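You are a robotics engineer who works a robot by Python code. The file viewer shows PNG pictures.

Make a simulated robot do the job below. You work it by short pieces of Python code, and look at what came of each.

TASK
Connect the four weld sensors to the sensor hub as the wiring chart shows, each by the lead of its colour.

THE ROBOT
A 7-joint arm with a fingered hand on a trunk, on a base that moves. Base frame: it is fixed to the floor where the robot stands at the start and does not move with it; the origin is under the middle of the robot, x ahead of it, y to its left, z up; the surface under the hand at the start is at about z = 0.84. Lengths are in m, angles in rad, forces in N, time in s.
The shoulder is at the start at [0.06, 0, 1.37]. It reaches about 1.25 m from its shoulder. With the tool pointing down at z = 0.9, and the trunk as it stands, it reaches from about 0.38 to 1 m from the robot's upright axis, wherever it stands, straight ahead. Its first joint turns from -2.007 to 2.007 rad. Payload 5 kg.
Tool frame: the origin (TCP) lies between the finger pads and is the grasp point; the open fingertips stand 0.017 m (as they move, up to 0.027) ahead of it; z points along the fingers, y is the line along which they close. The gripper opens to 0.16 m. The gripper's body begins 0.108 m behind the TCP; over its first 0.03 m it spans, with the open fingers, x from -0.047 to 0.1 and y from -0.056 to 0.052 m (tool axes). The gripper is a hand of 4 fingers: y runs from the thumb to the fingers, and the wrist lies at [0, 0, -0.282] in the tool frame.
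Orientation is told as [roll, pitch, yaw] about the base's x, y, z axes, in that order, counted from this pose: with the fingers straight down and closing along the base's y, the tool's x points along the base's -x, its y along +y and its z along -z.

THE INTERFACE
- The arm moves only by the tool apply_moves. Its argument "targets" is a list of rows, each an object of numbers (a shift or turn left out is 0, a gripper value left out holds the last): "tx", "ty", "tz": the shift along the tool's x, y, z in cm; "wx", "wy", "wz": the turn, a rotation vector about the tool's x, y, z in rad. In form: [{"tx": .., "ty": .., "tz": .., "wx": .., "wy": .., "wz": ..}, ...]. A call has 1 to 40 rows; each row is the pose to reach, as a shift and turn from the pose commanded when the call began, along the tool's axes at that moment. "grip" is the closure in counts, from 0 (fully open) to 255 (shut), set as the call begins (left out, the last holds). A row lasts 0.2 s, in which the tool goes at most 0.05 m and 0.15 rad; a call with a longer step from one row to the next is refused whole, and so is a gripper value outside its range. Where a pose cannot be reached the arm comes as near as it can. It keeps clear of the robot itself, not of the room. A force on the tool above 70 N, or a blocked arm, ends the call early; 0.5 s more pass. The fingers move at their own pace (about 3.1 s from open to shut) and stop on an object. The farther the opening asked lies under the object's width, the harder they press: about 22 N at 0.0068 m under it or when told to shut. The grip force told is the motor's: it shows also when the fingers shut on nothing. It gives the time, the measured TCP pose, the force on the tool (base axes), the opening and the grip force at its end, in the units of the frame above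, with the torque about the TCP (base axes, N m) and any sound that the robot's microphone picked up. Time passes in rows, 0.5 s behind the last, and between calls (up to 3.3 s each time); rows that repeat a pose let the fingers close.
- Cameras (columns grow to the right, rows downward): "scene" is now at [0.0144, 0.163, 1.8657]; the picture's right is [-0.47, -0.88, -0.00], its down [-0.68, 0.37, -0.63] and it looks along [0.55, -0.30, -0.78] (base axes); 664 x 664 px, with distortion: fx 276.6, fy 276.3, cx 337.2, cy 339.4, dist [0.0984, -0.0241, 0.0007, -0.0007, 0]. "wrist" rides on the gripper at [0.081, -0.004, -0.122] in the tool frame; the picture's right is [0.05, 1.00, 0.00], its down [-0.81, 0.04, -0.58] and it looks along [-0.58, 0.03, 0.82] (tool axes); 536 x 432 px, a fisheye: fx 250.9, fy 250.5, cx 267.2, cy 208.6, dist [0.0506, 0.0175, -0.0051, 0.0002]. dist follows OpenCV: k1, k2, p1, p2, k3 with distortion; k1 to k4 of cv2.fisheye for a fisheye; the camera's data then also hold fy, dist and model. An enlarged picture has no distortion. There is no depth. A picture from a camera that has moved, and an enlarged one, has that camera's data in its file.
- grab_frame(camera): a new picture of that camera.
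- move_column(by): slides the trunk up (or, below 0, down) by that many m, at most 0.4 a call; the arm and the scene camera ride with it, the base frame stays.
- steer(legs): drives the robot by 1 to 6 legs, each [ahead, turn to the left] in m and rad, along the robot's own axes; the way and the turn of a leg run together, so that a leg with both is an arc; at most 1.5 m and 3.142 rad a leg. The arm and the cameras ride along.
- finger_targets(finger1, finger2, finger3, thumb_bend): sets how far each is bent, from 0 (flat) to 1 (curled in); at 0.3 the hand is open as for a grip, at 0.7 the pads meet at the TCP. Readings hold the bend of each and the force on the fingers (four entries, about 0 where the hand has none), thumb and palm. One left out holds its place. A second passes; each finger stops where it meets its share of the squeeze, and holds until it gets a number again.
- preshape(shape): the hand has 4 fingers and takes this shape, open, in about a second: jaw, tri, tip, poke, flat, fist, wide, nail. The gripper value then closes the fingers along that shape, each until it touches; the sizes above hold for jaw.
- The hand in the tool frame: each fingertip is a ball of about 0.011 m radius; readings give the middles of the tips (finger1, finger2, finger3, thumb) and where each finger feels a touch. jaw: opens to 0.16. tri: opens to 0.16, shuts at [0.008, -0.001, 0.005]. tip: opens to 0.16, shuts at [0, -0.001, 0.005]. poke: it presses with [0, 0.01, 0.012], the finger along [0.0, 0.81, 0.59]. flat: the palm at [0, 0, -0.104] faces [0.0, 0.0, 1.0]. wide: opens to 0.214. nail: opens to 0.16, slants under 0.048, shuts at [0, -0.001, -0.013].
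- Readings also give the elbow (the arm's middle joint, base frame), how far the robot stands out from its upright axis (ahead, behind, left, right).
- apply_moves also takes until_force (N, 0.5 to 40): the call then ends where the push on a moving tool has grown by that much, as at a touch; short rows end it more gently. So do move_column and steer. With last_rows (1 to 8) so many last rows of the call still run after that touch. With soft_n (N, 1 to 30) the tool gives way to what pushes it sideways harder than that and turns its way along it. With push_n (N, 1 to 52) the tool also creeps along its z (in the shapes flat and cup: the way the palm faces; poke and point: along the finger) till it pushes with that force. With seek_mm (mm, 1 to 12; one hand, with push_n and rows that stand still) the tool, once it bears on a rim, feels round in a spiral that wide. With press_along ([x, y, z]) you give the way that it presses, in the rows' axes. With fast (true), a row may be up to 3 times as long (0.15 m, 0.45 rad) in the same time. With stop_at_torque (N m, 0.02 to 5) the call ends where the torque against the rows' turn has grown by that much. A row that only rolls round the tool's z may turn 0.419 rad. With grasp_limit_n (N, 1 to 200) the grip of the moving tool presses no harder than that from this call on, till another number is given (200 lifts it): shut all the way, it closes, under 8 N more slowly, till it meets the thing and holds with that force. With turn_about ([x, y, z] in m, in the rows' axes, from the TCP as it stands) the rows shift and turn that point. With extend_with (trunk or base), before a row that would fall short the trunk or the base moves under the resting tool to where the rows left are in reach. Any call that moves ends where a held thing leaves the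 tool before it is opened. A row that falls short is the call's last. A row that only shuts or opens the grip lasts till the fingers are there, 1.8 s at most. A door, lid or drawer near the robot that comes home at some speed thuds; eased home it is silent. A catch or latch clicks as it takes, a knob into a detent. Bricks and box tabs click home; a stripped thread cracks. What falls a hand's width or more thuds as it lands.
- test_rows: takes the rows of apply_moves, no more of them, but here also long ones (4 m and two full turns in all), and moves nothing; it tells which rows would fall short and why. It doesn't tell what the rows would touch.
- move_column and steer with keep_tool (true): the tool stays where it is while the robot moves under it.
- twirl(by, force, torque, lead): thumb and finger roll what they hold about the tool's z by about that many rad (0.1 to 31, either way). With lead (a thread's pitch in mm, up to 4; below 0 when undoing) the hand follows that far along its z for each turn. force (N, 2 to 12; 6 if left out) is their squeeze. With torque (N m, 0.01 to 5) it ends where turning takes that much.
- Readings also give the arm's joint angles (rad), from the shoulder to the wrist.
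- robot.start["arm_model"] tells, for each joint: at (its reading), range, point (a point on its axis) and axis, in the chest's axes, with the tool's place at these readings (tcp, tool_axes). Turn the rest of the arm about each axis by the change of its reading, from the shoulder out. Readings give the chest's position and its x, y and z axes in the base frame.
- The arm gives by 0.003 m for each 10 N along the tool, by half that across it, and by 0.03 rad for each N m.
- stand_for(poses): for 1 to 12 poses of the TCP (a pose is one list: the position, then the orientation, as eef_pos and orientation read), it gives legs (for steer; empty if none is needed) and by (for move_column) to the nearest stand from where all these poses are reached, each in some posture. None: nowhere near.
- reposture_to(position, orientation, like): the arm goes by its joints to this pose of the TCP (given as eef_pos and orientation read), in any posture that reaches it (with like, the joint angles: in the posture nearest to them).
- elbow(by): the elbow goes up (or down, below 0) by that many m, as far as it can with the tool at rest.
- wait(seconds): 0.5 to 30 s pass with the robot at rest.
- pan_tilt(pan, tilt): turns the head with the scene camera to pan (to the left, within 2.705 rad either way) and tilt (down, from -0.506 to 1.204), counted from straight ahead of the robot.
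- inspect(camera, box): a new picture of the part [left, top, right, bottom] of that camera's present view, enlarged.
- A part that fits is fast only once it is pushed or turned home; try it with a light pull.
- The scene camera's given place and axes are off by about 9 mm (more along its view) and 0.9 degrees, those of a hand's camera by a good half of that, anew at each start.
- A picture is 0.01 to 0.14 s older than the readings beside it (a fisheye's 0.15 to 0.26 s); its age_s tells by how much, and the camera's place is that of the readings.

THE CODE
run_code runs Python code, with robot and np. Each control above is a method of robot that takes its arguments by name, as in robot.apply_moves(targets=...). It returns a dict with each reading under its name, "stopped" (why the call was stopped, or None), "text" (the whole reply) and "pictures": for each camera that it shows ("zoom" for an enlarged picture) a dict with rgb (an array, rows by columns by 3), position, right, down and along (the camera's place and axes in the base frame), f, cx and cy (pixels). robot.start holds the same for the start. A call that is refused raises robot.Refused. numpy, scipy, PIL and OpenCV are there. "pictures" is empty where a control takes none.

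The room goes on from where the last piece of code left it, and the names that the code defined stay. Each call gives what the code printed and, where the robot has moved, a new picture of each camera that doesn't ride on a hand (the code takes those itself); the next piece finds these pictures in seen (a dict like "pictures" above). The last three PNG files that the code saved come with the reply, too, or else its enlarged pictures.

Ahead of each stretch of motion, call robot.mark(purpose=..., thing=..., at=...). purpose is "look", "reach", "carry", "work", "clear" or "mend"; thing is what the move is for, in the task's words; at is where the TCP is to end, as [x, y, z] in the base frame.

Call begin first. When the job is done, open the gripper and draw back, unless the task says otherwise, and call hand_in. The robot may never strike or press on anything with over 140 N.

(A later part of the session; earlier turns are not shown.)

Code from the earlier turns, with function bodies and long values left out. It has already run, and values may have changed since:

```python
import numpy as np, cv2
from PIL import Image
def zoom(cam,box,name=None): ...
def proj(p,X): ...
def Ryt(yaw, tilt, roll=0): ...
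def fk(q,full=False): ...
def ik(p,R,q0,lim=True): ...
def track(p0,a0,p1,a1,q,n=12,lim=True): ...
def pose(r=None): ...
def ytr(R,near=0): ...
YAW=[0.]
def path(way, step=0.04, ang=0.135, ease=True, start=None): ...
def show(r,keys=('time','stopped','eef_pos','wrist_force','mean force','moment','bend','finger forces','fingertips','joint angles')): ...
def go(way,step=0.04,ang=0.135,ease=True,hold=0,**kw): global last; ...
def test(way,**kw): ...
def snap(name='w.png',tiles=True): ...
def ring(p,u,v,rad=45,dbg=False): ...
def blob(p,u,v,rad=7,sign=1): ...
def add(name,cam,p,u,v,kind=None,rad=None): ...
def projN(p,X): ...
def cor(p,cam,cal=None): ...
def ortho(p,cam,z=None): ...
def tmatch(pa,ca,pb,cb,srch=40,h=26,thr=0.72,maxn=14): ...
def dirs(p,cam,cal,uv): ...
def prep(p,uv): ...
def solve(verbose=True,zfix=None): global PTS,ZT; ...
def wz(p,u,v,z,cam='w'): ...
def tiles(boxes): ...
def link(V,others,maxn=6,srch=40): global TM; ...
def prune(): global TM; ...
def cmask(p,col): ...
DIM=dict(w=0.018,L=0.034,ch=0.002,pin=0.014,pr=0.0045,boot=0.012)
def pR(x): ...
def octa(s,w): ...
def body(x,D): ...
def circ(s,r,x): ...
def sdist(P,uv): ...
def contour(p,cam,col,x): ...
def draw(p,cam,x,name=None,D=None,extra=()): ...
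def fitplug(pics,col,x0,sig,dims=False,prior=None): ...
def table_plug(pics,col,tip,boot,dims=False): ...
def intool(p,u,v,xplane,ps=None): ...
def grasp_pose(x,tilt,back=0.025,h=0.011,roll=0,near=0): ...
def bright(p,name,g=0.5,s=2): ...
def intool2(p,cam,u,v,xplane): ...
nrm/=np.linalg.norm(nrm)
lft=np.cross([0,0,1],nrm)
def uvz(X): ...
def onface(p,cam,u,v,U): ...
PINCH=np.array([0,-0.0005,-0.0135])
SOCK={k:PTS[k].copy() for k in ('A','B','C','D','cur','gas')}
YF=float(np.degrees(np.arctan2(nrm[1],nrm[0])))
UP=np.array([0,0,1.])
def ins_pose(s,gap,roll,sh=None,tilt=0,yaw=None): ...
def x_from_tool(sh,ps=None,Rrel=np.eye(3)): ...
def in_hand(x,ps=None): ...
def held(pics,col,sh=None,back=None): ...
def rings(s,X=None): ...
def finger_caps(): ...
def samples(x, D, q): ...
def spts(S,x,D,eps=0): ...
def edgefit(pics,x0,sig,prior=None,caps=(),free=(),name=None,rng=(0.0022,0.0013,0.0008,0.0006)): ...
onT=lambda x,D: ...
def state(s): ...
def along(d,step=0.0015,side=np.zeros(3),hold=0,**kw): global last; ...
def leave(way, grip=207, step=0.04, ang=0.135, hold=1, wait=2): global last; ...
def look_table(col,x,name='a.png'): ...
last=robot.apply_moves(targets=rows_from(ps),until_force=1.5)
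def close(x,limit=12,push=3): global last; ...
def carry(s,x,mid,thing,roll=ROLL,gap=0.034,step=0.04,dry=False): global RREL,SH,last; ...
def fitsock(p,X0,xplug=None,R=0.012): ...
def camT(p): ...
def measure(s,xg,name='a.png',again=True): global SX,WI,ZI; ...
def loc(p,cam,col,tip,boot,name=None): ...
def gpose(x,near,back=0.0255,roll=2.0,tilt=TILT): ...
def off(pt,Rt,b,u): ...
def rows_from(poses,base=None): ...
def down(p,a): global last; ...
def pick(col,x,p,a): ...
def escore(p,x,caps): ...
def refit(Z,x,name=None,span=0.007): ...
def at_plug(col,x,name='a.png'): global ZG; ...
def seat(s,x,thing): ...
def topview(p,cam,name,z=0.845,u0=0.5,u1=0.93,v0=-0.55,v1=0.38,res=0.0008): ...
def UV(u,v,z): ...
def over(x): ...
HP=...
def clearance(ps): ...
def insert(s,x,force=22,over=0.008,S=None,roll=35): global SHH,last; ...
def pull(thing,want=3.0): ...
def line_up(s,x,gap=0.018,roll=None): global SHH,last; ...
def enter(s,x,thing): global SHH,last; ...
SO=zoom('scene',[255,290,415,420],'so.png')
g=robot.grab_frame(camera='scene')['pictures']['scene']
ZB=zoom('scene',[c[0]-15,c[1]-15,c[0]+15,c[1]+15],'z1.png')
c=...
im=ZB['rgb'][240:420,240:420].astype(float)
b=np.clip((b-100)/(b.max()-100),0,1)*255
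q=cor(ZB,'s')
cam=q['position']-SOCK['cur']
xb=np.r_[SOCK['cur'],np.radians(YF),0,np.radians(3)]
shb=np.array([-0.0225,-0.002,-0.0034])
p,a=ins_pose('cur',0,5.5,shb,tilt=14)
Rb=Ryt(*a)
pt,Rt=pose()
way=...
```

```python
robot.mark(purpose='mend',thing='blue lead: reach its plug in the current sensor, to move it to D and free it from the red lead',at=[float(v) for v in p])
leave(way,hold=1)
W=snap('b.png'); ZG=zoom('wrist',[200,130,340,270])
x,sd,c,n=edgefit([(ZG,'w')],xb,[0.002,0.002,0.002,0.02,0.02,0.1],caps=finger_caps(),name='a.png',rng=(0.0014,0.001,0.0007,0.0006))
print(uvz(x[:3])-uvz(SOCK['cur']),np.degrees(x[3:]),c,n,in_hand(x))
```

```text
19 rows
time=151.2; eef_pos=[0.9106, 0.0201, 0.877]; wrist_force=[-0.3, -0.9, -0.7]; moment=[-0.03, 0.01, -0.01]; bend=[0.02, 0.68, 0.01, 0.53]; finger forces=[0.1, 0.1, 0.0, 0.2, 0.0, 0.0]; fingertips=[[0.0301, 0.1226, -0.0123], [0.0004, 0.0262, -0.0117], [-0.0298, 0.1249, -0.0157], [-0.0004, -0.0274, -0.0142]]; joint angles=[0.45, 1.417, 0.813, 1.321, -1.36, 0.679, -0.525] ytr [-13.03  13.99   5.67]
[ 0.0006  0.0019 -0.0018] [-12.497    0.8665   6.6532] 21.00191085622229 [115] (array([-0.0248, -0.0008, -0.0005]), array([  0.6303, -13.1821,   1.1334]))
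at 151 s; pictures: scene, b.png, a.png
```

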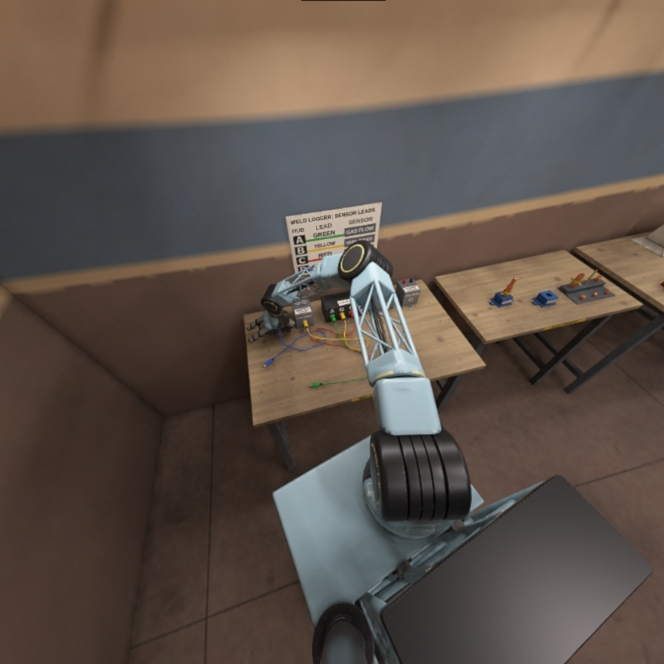

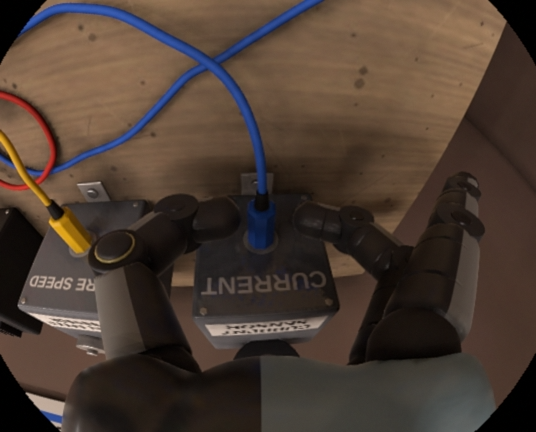

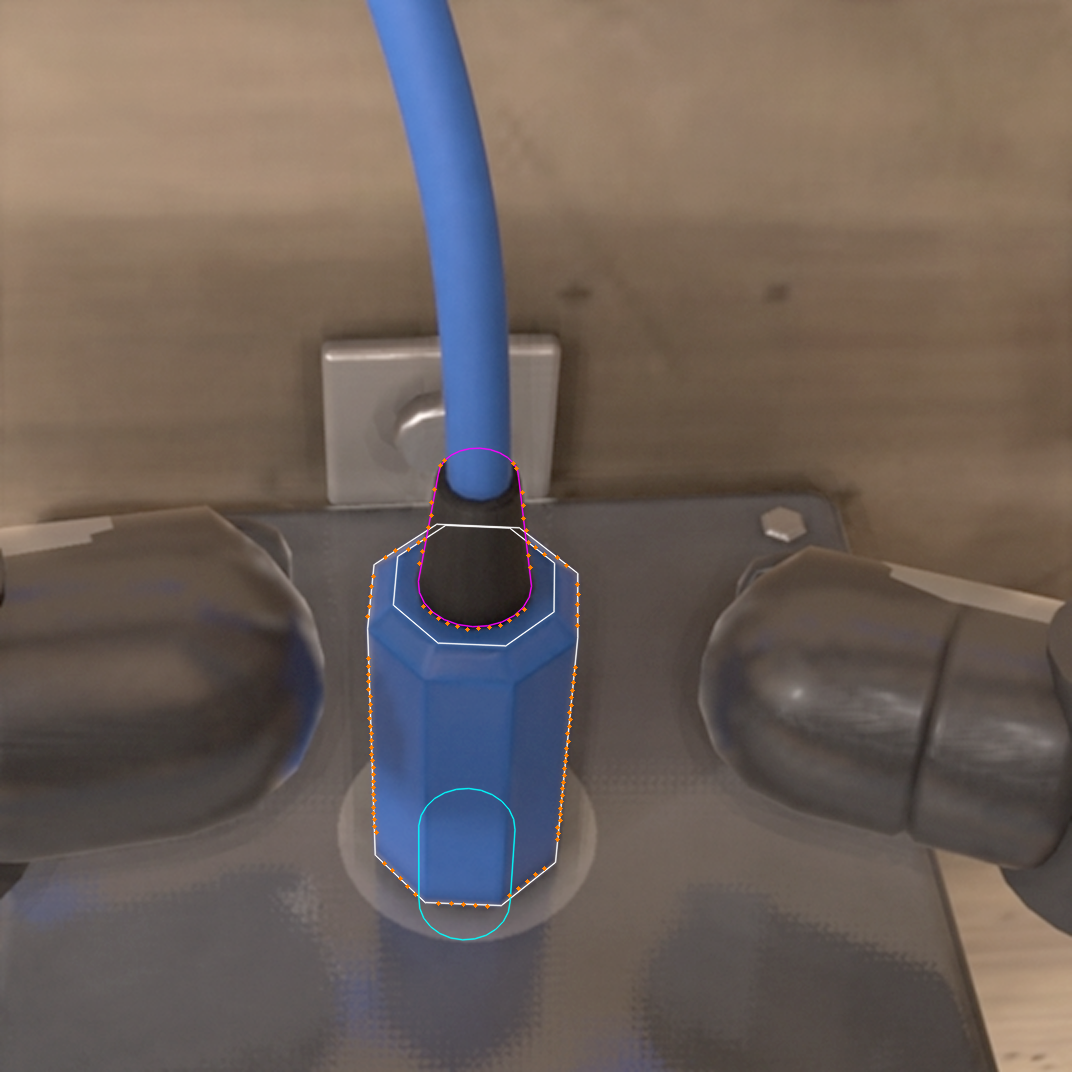

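```python
pt,Rt=pose()
robot.mark(purpose='mend',thing='blue lead: pinch its plug in the current sensor',at=[float(v) for v in pt])
last=robot.apply_moves(targets=rows_from([(pt+Rt@[0,0.0005,0.0005],Rt)]*3),grip=255,grasp_limit_n=200); show(last); print(last.get('touch'),last['grip_width'],last['finger_force'])
ZG=zoom('wrist',[200,130,340,270])
x,sd,c,n=edgefit([(ZG,'w')],xb,[0.002,0.002,0.002,0.02,0.02,0.1],caps=finger_caps(),name='a.png',rng=(0.0014,0.001,0.0007,0.0006))
print(uvz(x[:3])-uvz(SOCK['cur']),np.degrees(x[3:]),c,n,in_hand(x))
```

```text
time=153.3; eef_pos=[0.9132, 0.0197, 0.8769]; wrist_force=[-0.7, -0.3, -0.5]; mean force=[0.38, -0.48, 0.08]; moment=[-0.02, 0.05, -0.01]; bend=[0.19, 0.74, 0.2, 0.56]; finger forces=[0.0, 17.8, 0.0, 0.0, 18.2, 0.0]; fingertips=[[0.03, 0.1039, -0.0003], [-0.0007, 0.0135, -0.013], [-0.0298, 0.1041, 0.0003], [0.0004, -0.0215, -0.0151]]; joint angles=[0.45, 1.417, 0.812, 1.321, -1.36, 0.679, -0.525] ytr [-13.03  13.99   5.67]
[None, [0.0004, 0.0046, -0.0112], None, [0.0007, -0.0106, -0.0122]] 0.0102 21.9
[ 0.0005  0.0014 -0.0019] [-12.5782   0.122    7.2183] 18.751194179781535 [58] (array([-0.0222, -0.0014, -0.0013]), array([  0.4733, -13.9153,   1.661 ]))
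at 153 s; pictures: scene, a.png
```

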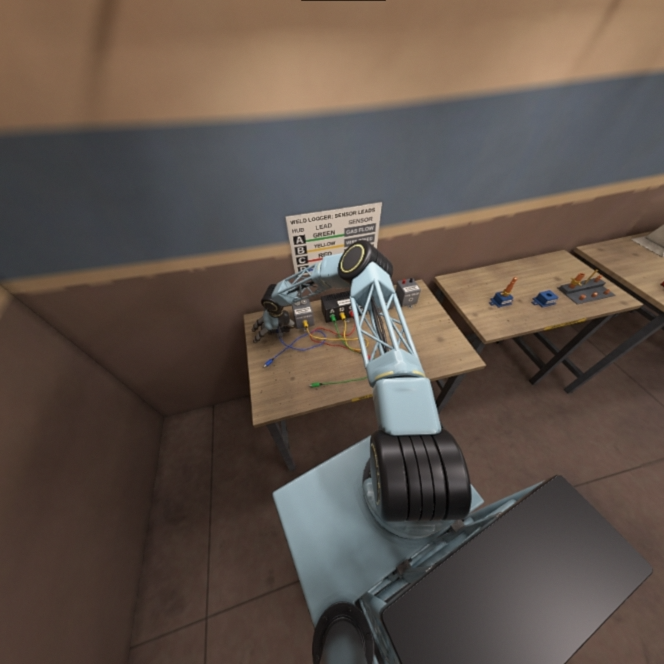

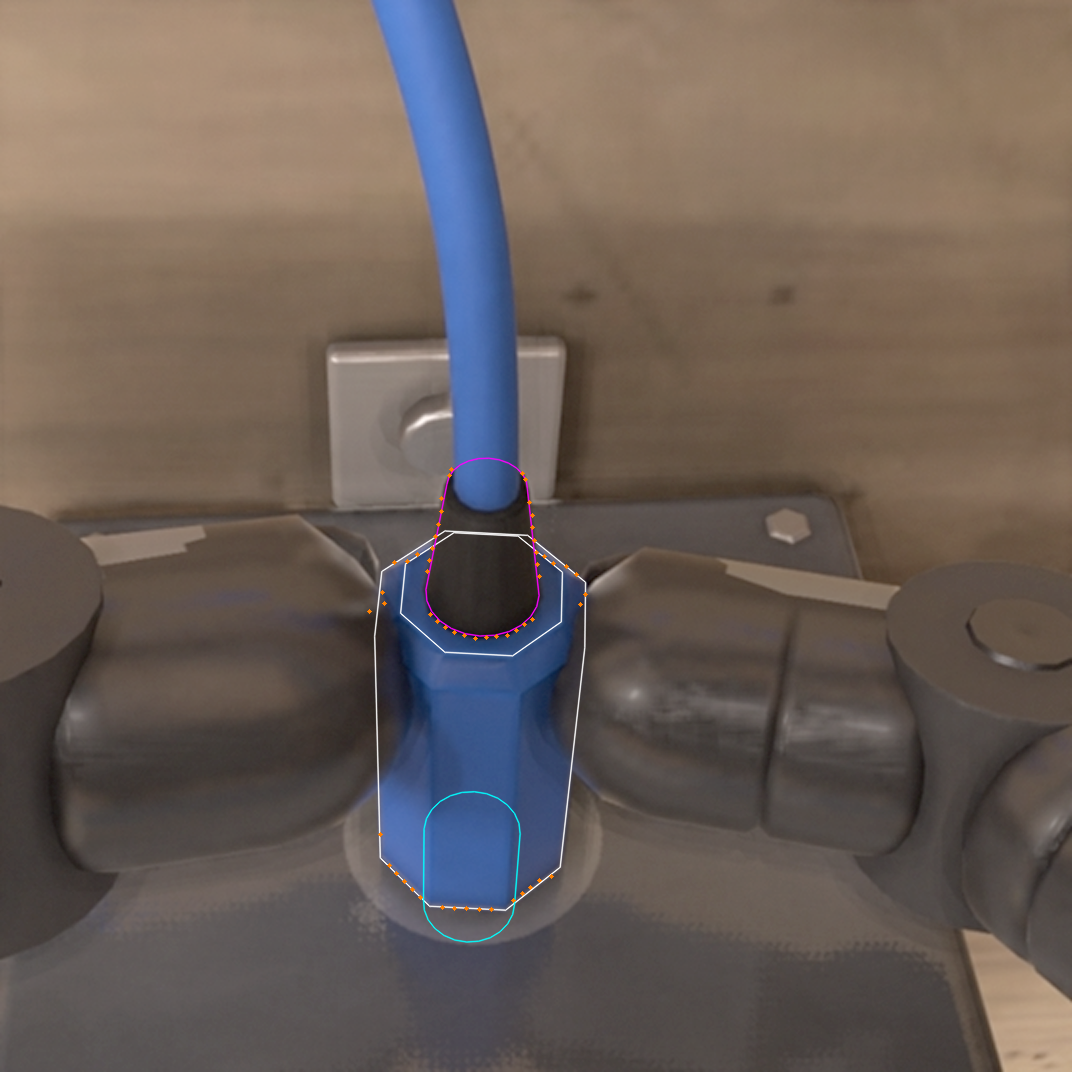

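```python
xg=x.copy(); pt,Rt=pose()
ds=[0.002,0.004,0.006,0.008,0.010,0.013,0.017,0.021,0.025]
robot.mark(purpose='mend',thing='blue lead: draw its plug out of the current sensor',at=[float(v) for v in pt-nrm*ds[-1]])
last=robot.apply_moves(targets=rows_from([(pt-nrm*d,Rt) for d in ds]),until_force=26); show(last); print(last.get('touch'),last['grip_width'],last['finger_force'],uvz(pose()[0]-pt))
W=snap('b.png'); Za=zoom('wrist',[200,130,340,270],'a.png')
```

```text
time=155.5; eef_pos=[0.8869, 0.0253, 0.8778]; wrist_force=[0.3, -0.3, -0.7]; moment=[0.02, 0.01, -0.01]; bend=[0.27, 0.74, 0.27, 0.56]; finger forces=[0.1, 18.0, 0.0, 0.0, 17.6, 0.1]; fingertips=[[0.0298, 0.0941, 0.005], [0.0, 0.0128, -0.0121], [-0.0296, 0.094, 0.0052], [-0.0002, -0.0197, -0.0136]]; joint angles=[0.456, 1.377, 0.778, 1.41, -1.395, 0.639, -0.438] ytr [-13.14  14.05   5.67]
[None, [-0.0002, 0.0058, -0.0119], None, [0.0004, -0.0109, -0.0125]] 0.0095 22.4 [-0.0269 -0.0004  0.0009]
at 156 s; pictures: scene, b.png, a.png
```

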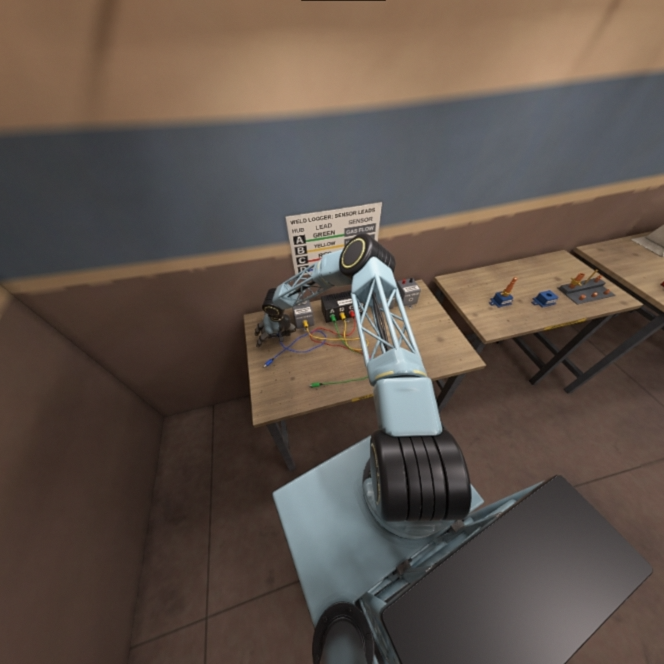

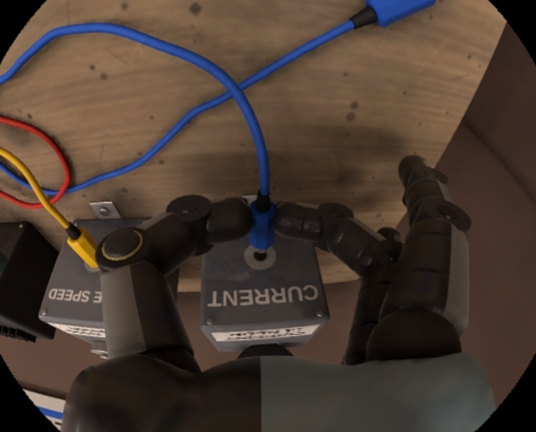

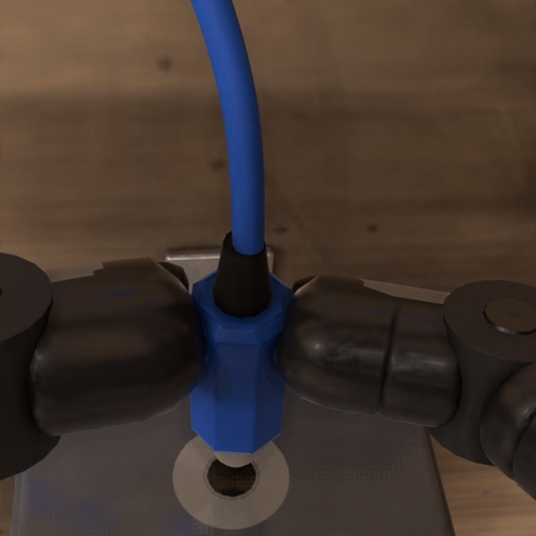

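```python
ZG=zoom('wrist',[200,130,340,270]); pt,Rt=pose(); sh0=np.array([-0.0222,-0.0014,-0.002])
for r0 in (-15,0,15,30):
    x0=np.r_[pt+Rt@sh0,np.radians(YF),0,np.radians(r0)]
    xx,sd,c,n=edgefit([(ZG,'w')],x0,[0.003,0.003,0.003,0.1,0.1,0.4],caps=finger_caps(),rng=(0.0018,0.0012,0.0008,0.0006),name='f%d.png'%(r0+15) if r0>=0 else None)
    print(r0,np.degrees(xx[3:]).round(1),round(c,1),n,in_hand(xx),round(escore(ZG,xx,[]),2))
```

```text
-15 [-12.6   0.    6.9] 20.9 [56] (array([-0.0249,  0.0002,  0.0004]), array([  0.5042, -14.076 ,   1.334 ])) 2.46
0 [-12.6  -0.    6.6] 18.7 [55] (array([-0.0249,  0.0002,  0.0004]), array([  0.5084, -14.1211,   1.0891])) 2.45
15 [-12.6   0.    6.9] 18.3 [54] (array([-0.0249,  0.0002,  0.0004]), array([  0.5267, -14.0903,   1.3099])) 2.45
30 [-12.6   0.   52. ] 20.8 [56] (array([-0.0248,  0.0002,  0.0003]), array([  0.5   , -14.0926,  46.4067])) 2.45
at 156 s; pictures: f15.png, f30.png, f45.png
```

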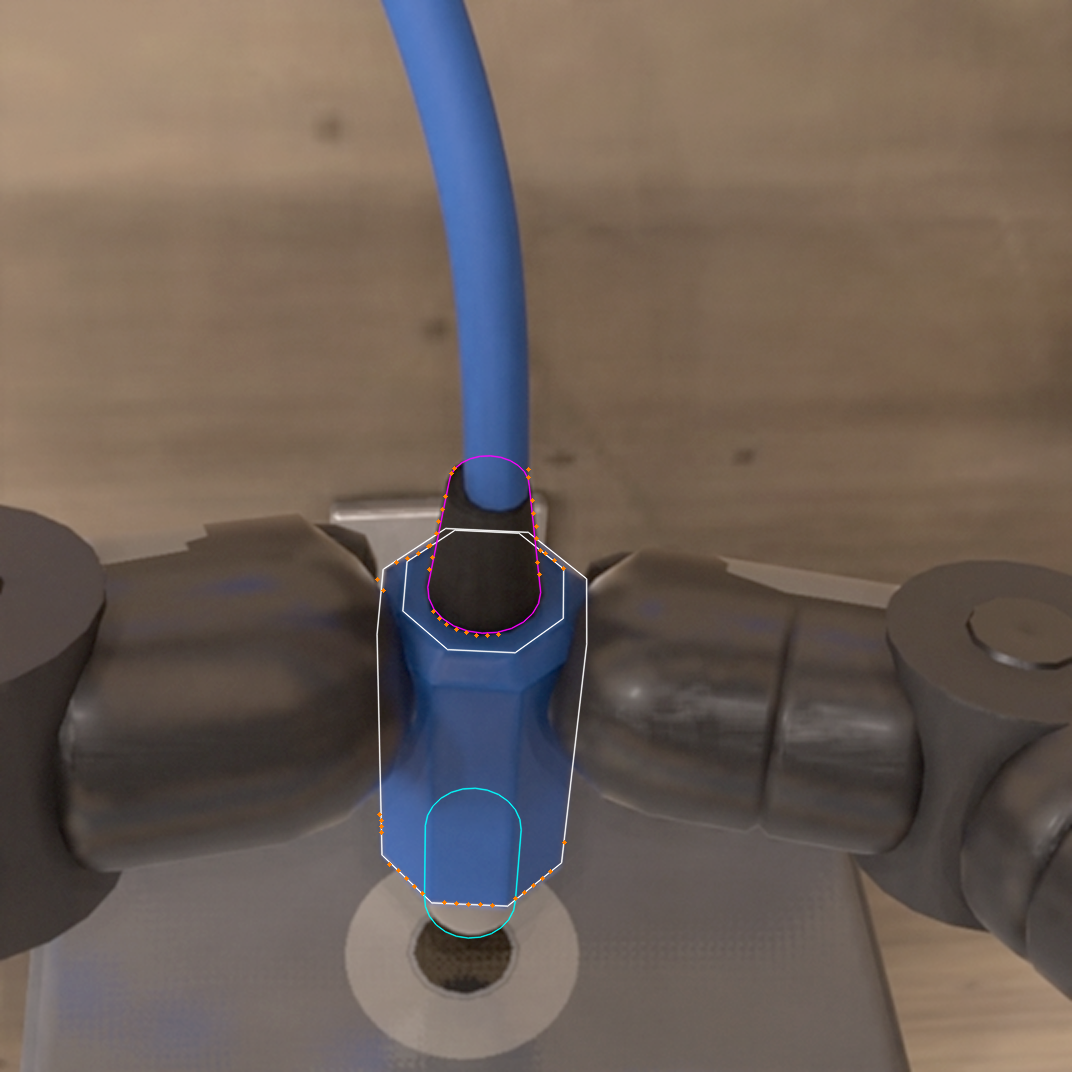

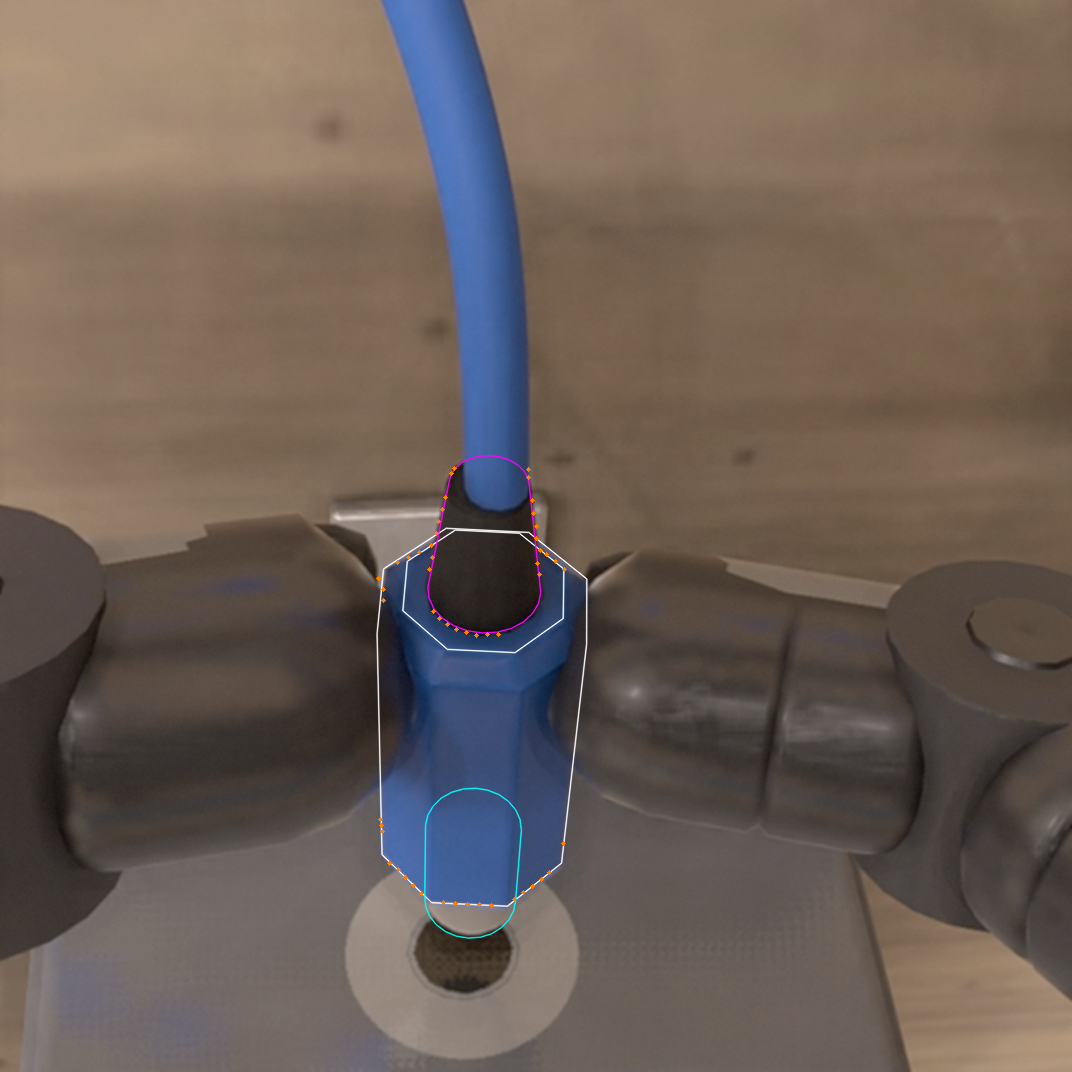

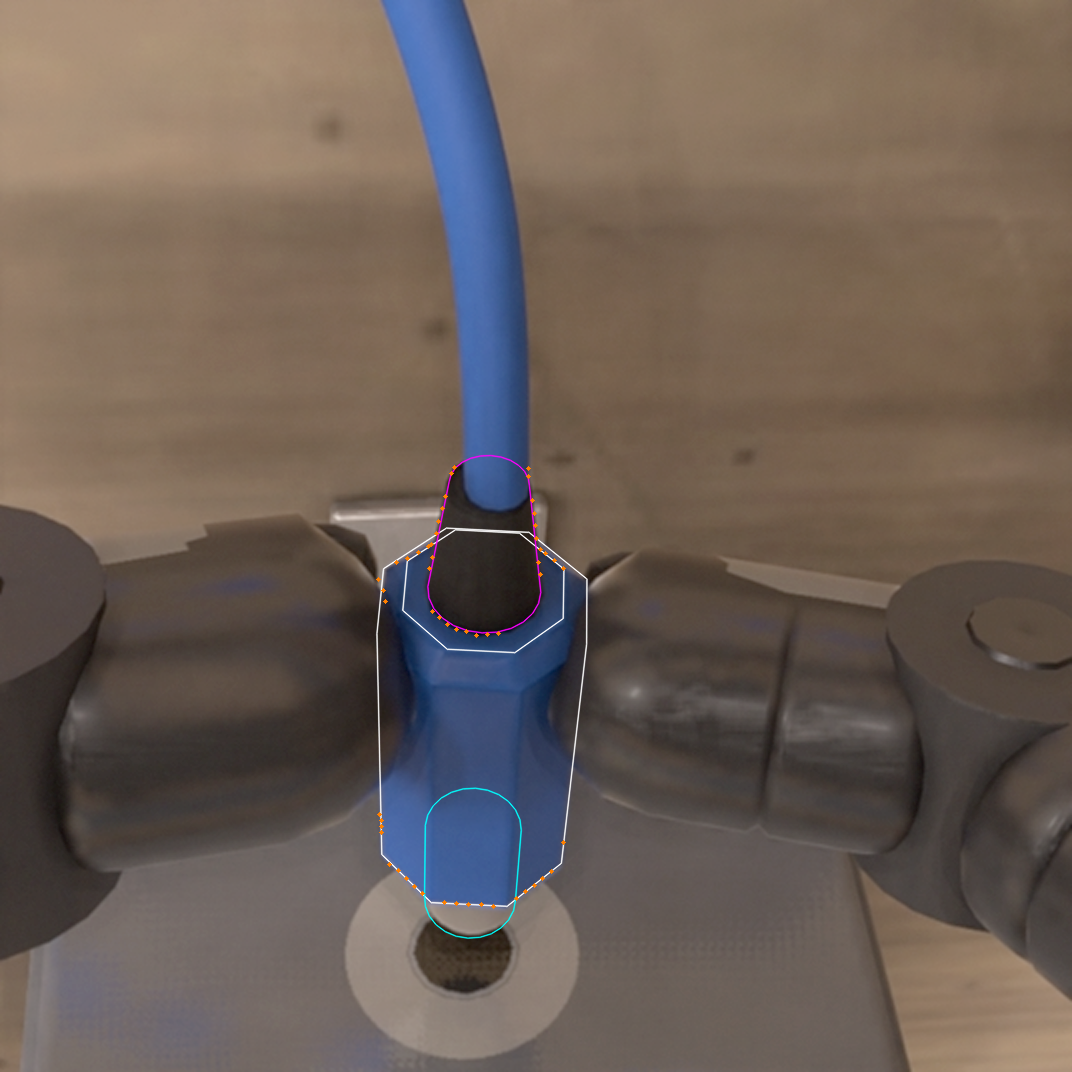

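```python
xg=xx.copy(); xg[5]-=np.radians(45); SH,an=in_hand(xg); print(SH,an)
pt,Rt=pose(); a0=ytr(Rt,YAW[0]); print(uvz(pt))
p,a=ins_pose('D',0.034,35,SH,tilt=14); print(uvz(p))
way=[(UV(0.835,0.21,0.905),(YF,14,6)),(UV(0.795,0.14,0.985),(YF,14,11)),(UV(0.775,0.03,1.02),(YF,14,18)),(UV(0.785,-0.10,0.985),(YF,14,26)),(UV(0.808,-0.18,0.92),(YF,14,31)),(p-nrm*0.02+UP*0.006,(YF,14,33)),(p,a)]
test(way); clearance(path(way))
pi,ai=ins_pose('D',-0.008,35,SH,tilt=14); print(robot.test_rows(targets=rows_from(path(way)+[(pi,Ryt(*ai))]))['text'])
```

```text
[-0.0248  0.0002  0.0003] [  0.5    -14.0926   1.4067]
[0.8593 0.2211 0.8778]
[ 0.8487 -0.204   0.8803]
17 every row is in reach
fingertips at the last pose, as now bent (base frame): [[0.776, -0.3, 0.924], [0.783, -0.383, 0.897], [0.831, -0.321, 0.937], [0.777, -0.41, 0.88]]
u,v,z [0.846 0.216 0.892] yaw -13.0 table 0.038 face 0.019
u,v,z [0.812 0.182 0.948] yaw -13.0 table 0.097 face 0.111
u,v,z [0.791 0.127 0.992] yaw -13.0 table 0.148 face -
u,v,z [0.777 0.058 1.017] yaw -13.0 table 0.174 face -
u,v,z [ 0.776 -0.016  1.014] yaw -13.0 table 0.167 face -
u,v,z [ 0.782 -0.086  0.991] yaw -13.0 table 0.14 face -
u,v,z [ 0.797 -0.147  0.952] yaw -13.0 table 0.098 face 0.104
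u,v,z [ 0.817 -0.196  0.9  ] yaw -13.0 table 0.043 face 0.047
u,v,z [ 0.849 -0.204  0.88 ] yaw -13.0 table 0.02 face 0.016
every row is in reach
fingertips at the last pose, as now bent (base frame): [[0.817, -0.309, 0.924], [0.824, -0.392, 0.897], [0.872, -0.33, 0.937], [0.818, -0.42, 0.88]]
at 156 s; pictures: scene
```

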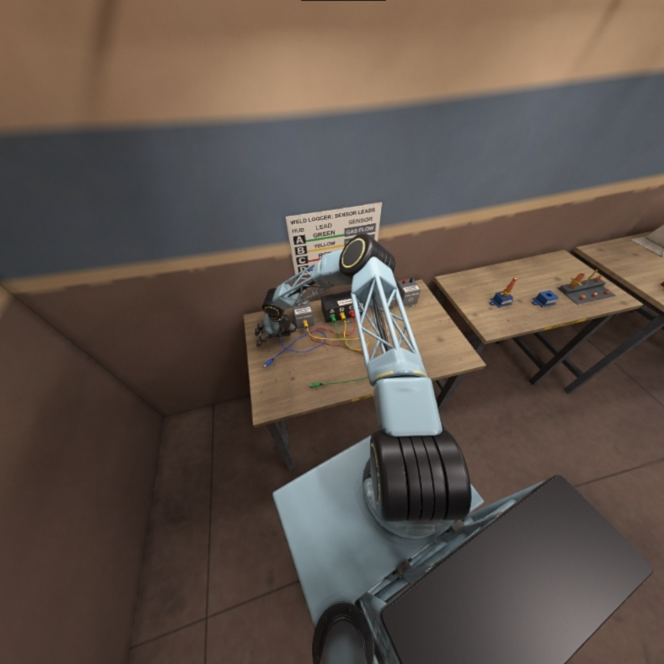

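```python
robot.mark(purpose='carry',thing='blue lead: plug to hub socket D',at=[float(v) for v in ins_pose('D',0,35,SH,tilt=14)[0]])
go(way,step=0.033)
if not last['stopped']:
    last=robot.finger_targets(finger1=0.0,finger3=0.0); show(last); print(last.get('touch'))
    xh=measure('D',xg)
    SO=zoom('scene',[255,290,415,420],'c.png')
```

```text
time=160.1; eef_pos=[0.7851, -0.3867, 0.8785]; wrist_force=[-0.2, -0.7, 0.1]; moment=[0.01, -0.01, -0.03]; bend=[0.27, 0.74, 0.27, 0.56]; finger forces=[0.0, 18.5, 0.0, 0.0, 17.7, 0.0]; fingertips=[[0.0298, 0.0941, 0.005], [0.0, 0.0128, -0.0121], [-0.0296, 0.094, 0.0052], [-0.0002, -0.0197, -0.0136]]; joint angles=[1.23, 1.752, 1.239, 1.112, -0.897, 0.948, -1.707] ytr [-12.46  13.92  35.12]
time=161.1; eef_pos=[0.785, -0.3868, 0.8787]; wrist_force=[0.3, 0.3, 0.3]; mean force=[0.04, 0.12, -0.03]; moment=[0.01, 0.02, 0.03]; bend=[0.03, 0.74, 0.04, 0.56]; finger forces=[0.0, 18.5, 0.0, 0.0, 17.7, 0.0]; fingertips=[[0.0303, 0.1231, -0.0132], [0.0, 0.0128, -0.0121], [-0.0299, 0.1214, -0.0129], [-0.0002, -0.0197, -0.0136]]; joint angles=[1.23, 1.752, 1.237, 1.114, -0.897, 0.946, -1.707] ytr [-12.38  14.05  35.1 ]
[None, [-0.0006, 0.0052, -0.0117], None, [0.0015, -0.0108, -0.0123]]
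socket [-0.001   0.0018  0.0005] n 58 rms 0.43
moved in hand [-0.0001 -0.0002 -0.0002] [-0.4863  0.2995  1.0128] cost 15.9 [55]
angles [-12.6532   0.5037  37.3805] tip-socket [-0.0178 -0.003  -0.0013]
at 161 s; pictures: scene, b.png, a.png, c.png
```

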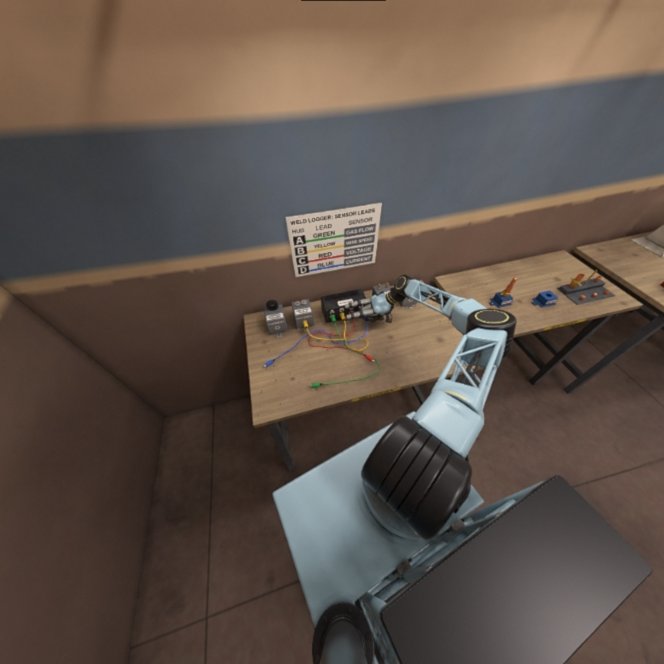

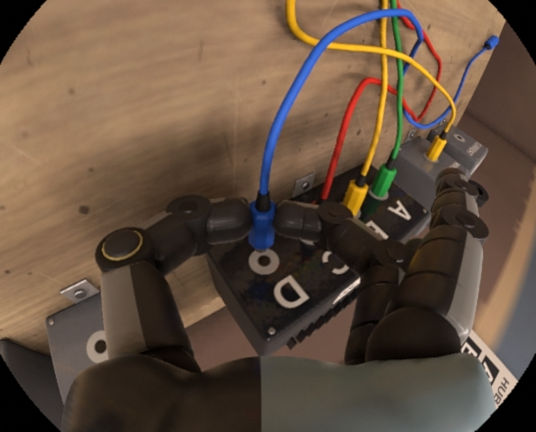

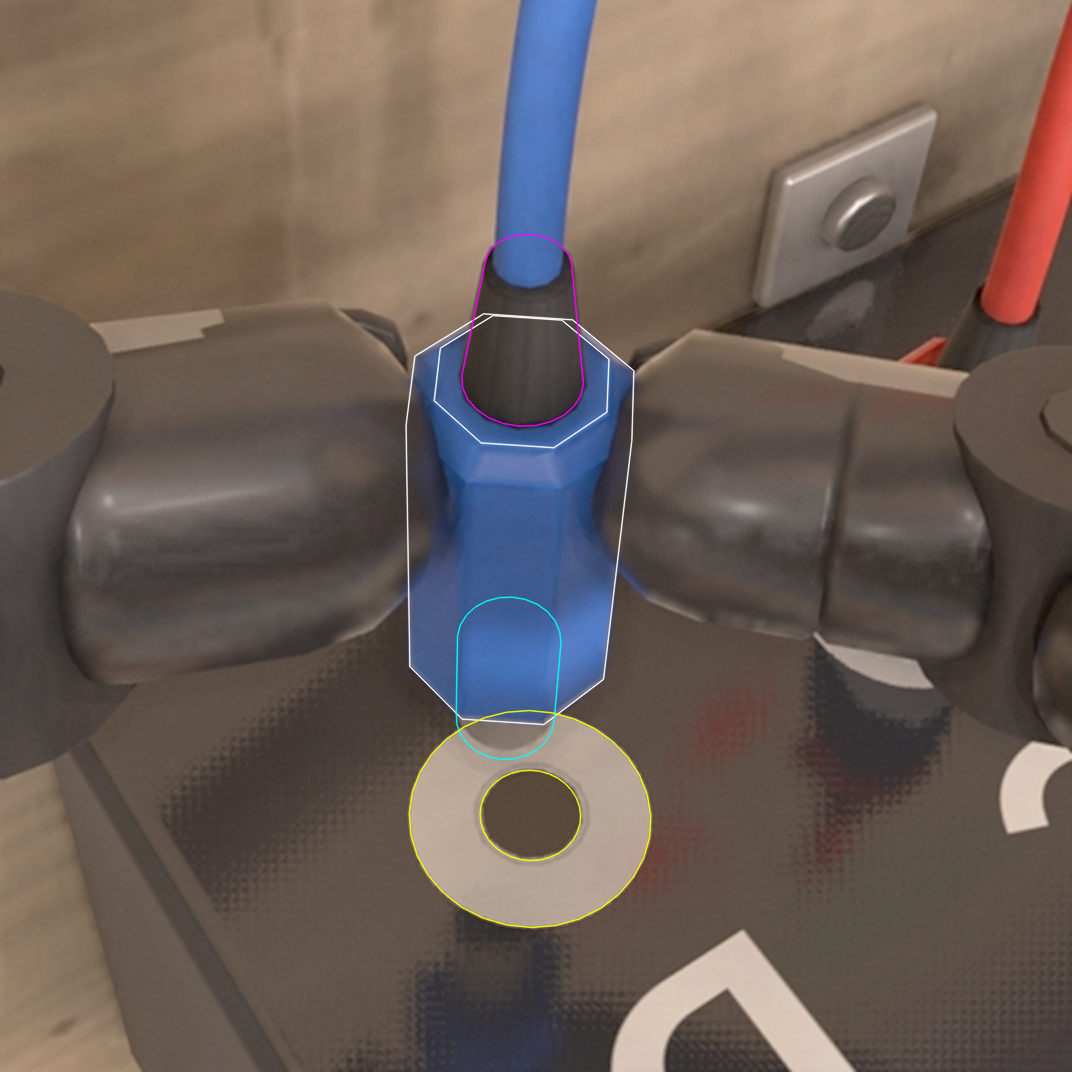

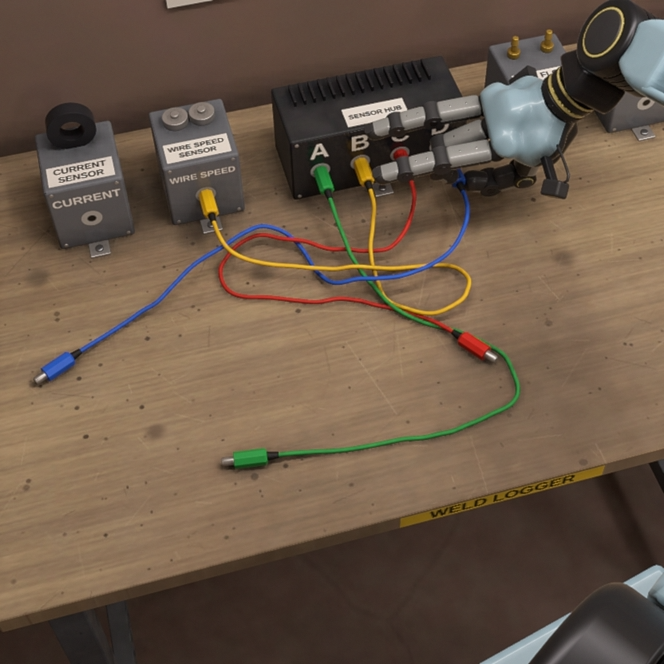

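```python
line_up('D',xh)
xh=measure('D',xg)
```

```text
time=162.4; eef_pos=[0.7998, -0.3869, 0.8808]; wrist_force=[-0.4, -0.9, 0.2]; moment=[-0.03, 0.03, -0.01]; bend=[0.0, 0.74, 0.01, 0.56]; finger forces=[0.0, 18.6, 0.1, 0.0, 17.6, 0.0]; fingertips=[[0.0305, 0.1258, -0.0163], [0.0, 0.0128, -0.0121], [-0.0297, 0.1256, -0.0148], [-0.0002, -0.0197, -0.0136]]; joint angles=[1.192, 1.756, 1.246, 1.056, -0.88, 0.97, -1.716] ytr [-12.8   13.3   35.24]
socket [-0.0009  0.0019  0.0001] n 52 rms 0.46
moved in hand [-0.0001 -0.0001 -0.0001] [-0.3259  0.17    1.2529] cost 10.0 [54]
angles [-12.3681  -0.2323  37.6843] tip-socket [-0.0042  0.0009 -0.0004]
at 162 s; pictures: scene, b.png, a.png
```

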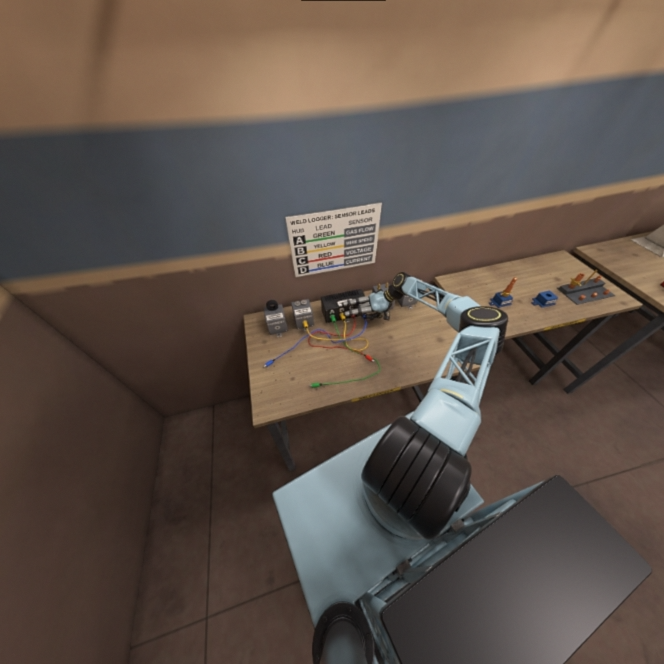

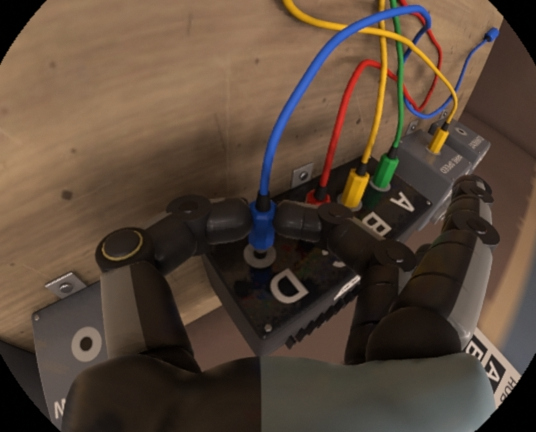

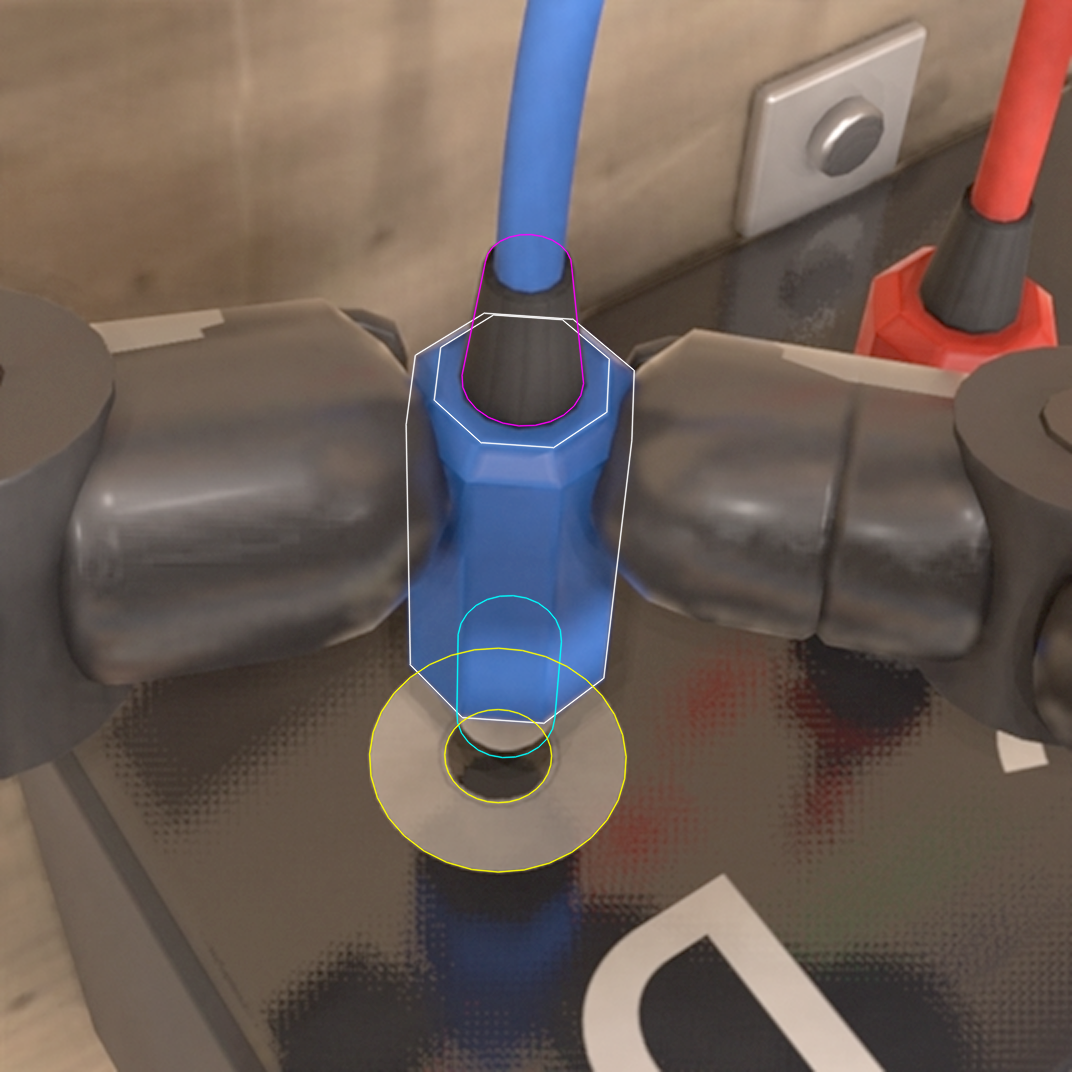

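```python
enter('D',xh,'blue plug in D')
```

```text
time=164.1; stopped=stopped in row 6: the force on the tool changed by as much as was asked; the commanded pose now lies on the row's line, as far along as the tool got; eef_pos=[0.8046, -0.3889, 0.8815]; wrist_force=[-1.7, 1.0, 0.0]; moment=[0.0, 0.03, -0.03]; bend=[0.0, 0.74, 0.01, 0.56]; finger forces=[0.0, 18.7, 0.0, 0.0, 18.0, 0.0]; fingertips=[[0.0305, 0.1258, -0.0163], [0.0, 0.0128, -0.0121], [-0.0297, 0.1256, -0.0148], [-0.0002, -0.0197, -0.0136]]; joint angles=[1.18, 1.756, 1.25, 1.031, -0.871, 0.979, -1.726] ytr [-12.84  13.44  35.23]
pin in by 0.0009 F [-1.9  0.6  0. ]
NOT IN
at 164 s; pictures: scene, a.png
```

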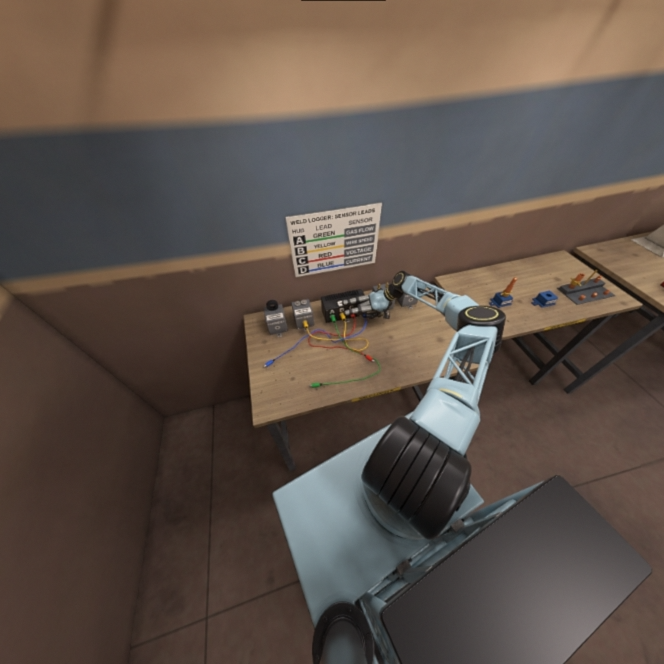

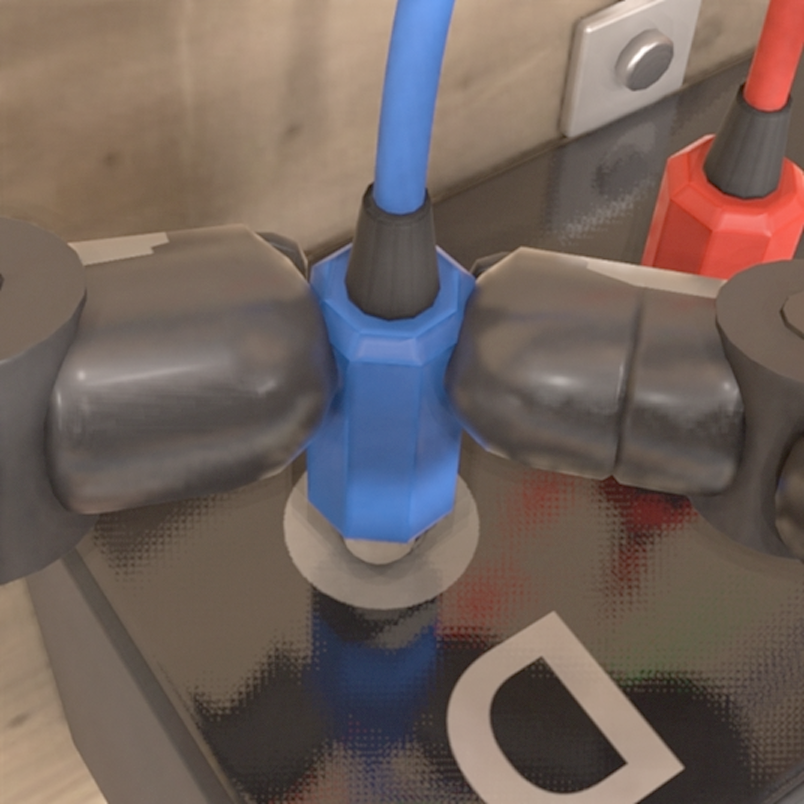

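```python
xh=measure('D',xg)
Zc=zoom('wrist',[240,228,284,272]); bright(Zc,'c.png',0.6,1.5)
tip=xh[:3]+pR(xh)[:,0]*DIM['pin']; print('tool frame offset',pose()[1].T@(tip-SX))
```

```text
socket [-0.0004  0.0008 -0.0009] n 49 rms 0.46
moved in hand [-0.0001 -0.0001 -0.0003] [-0.5206  0.4193  1.943 ] cost 7.0 [57]
angles [-12.7718   0.136   38.3775] tip-socket [ 0.0015 -0.0014  0.0017]
tool frame offset [-0.002  -0.0002 -0.0018]
at 164 s; pictures: b.png, a.png, c.png
```

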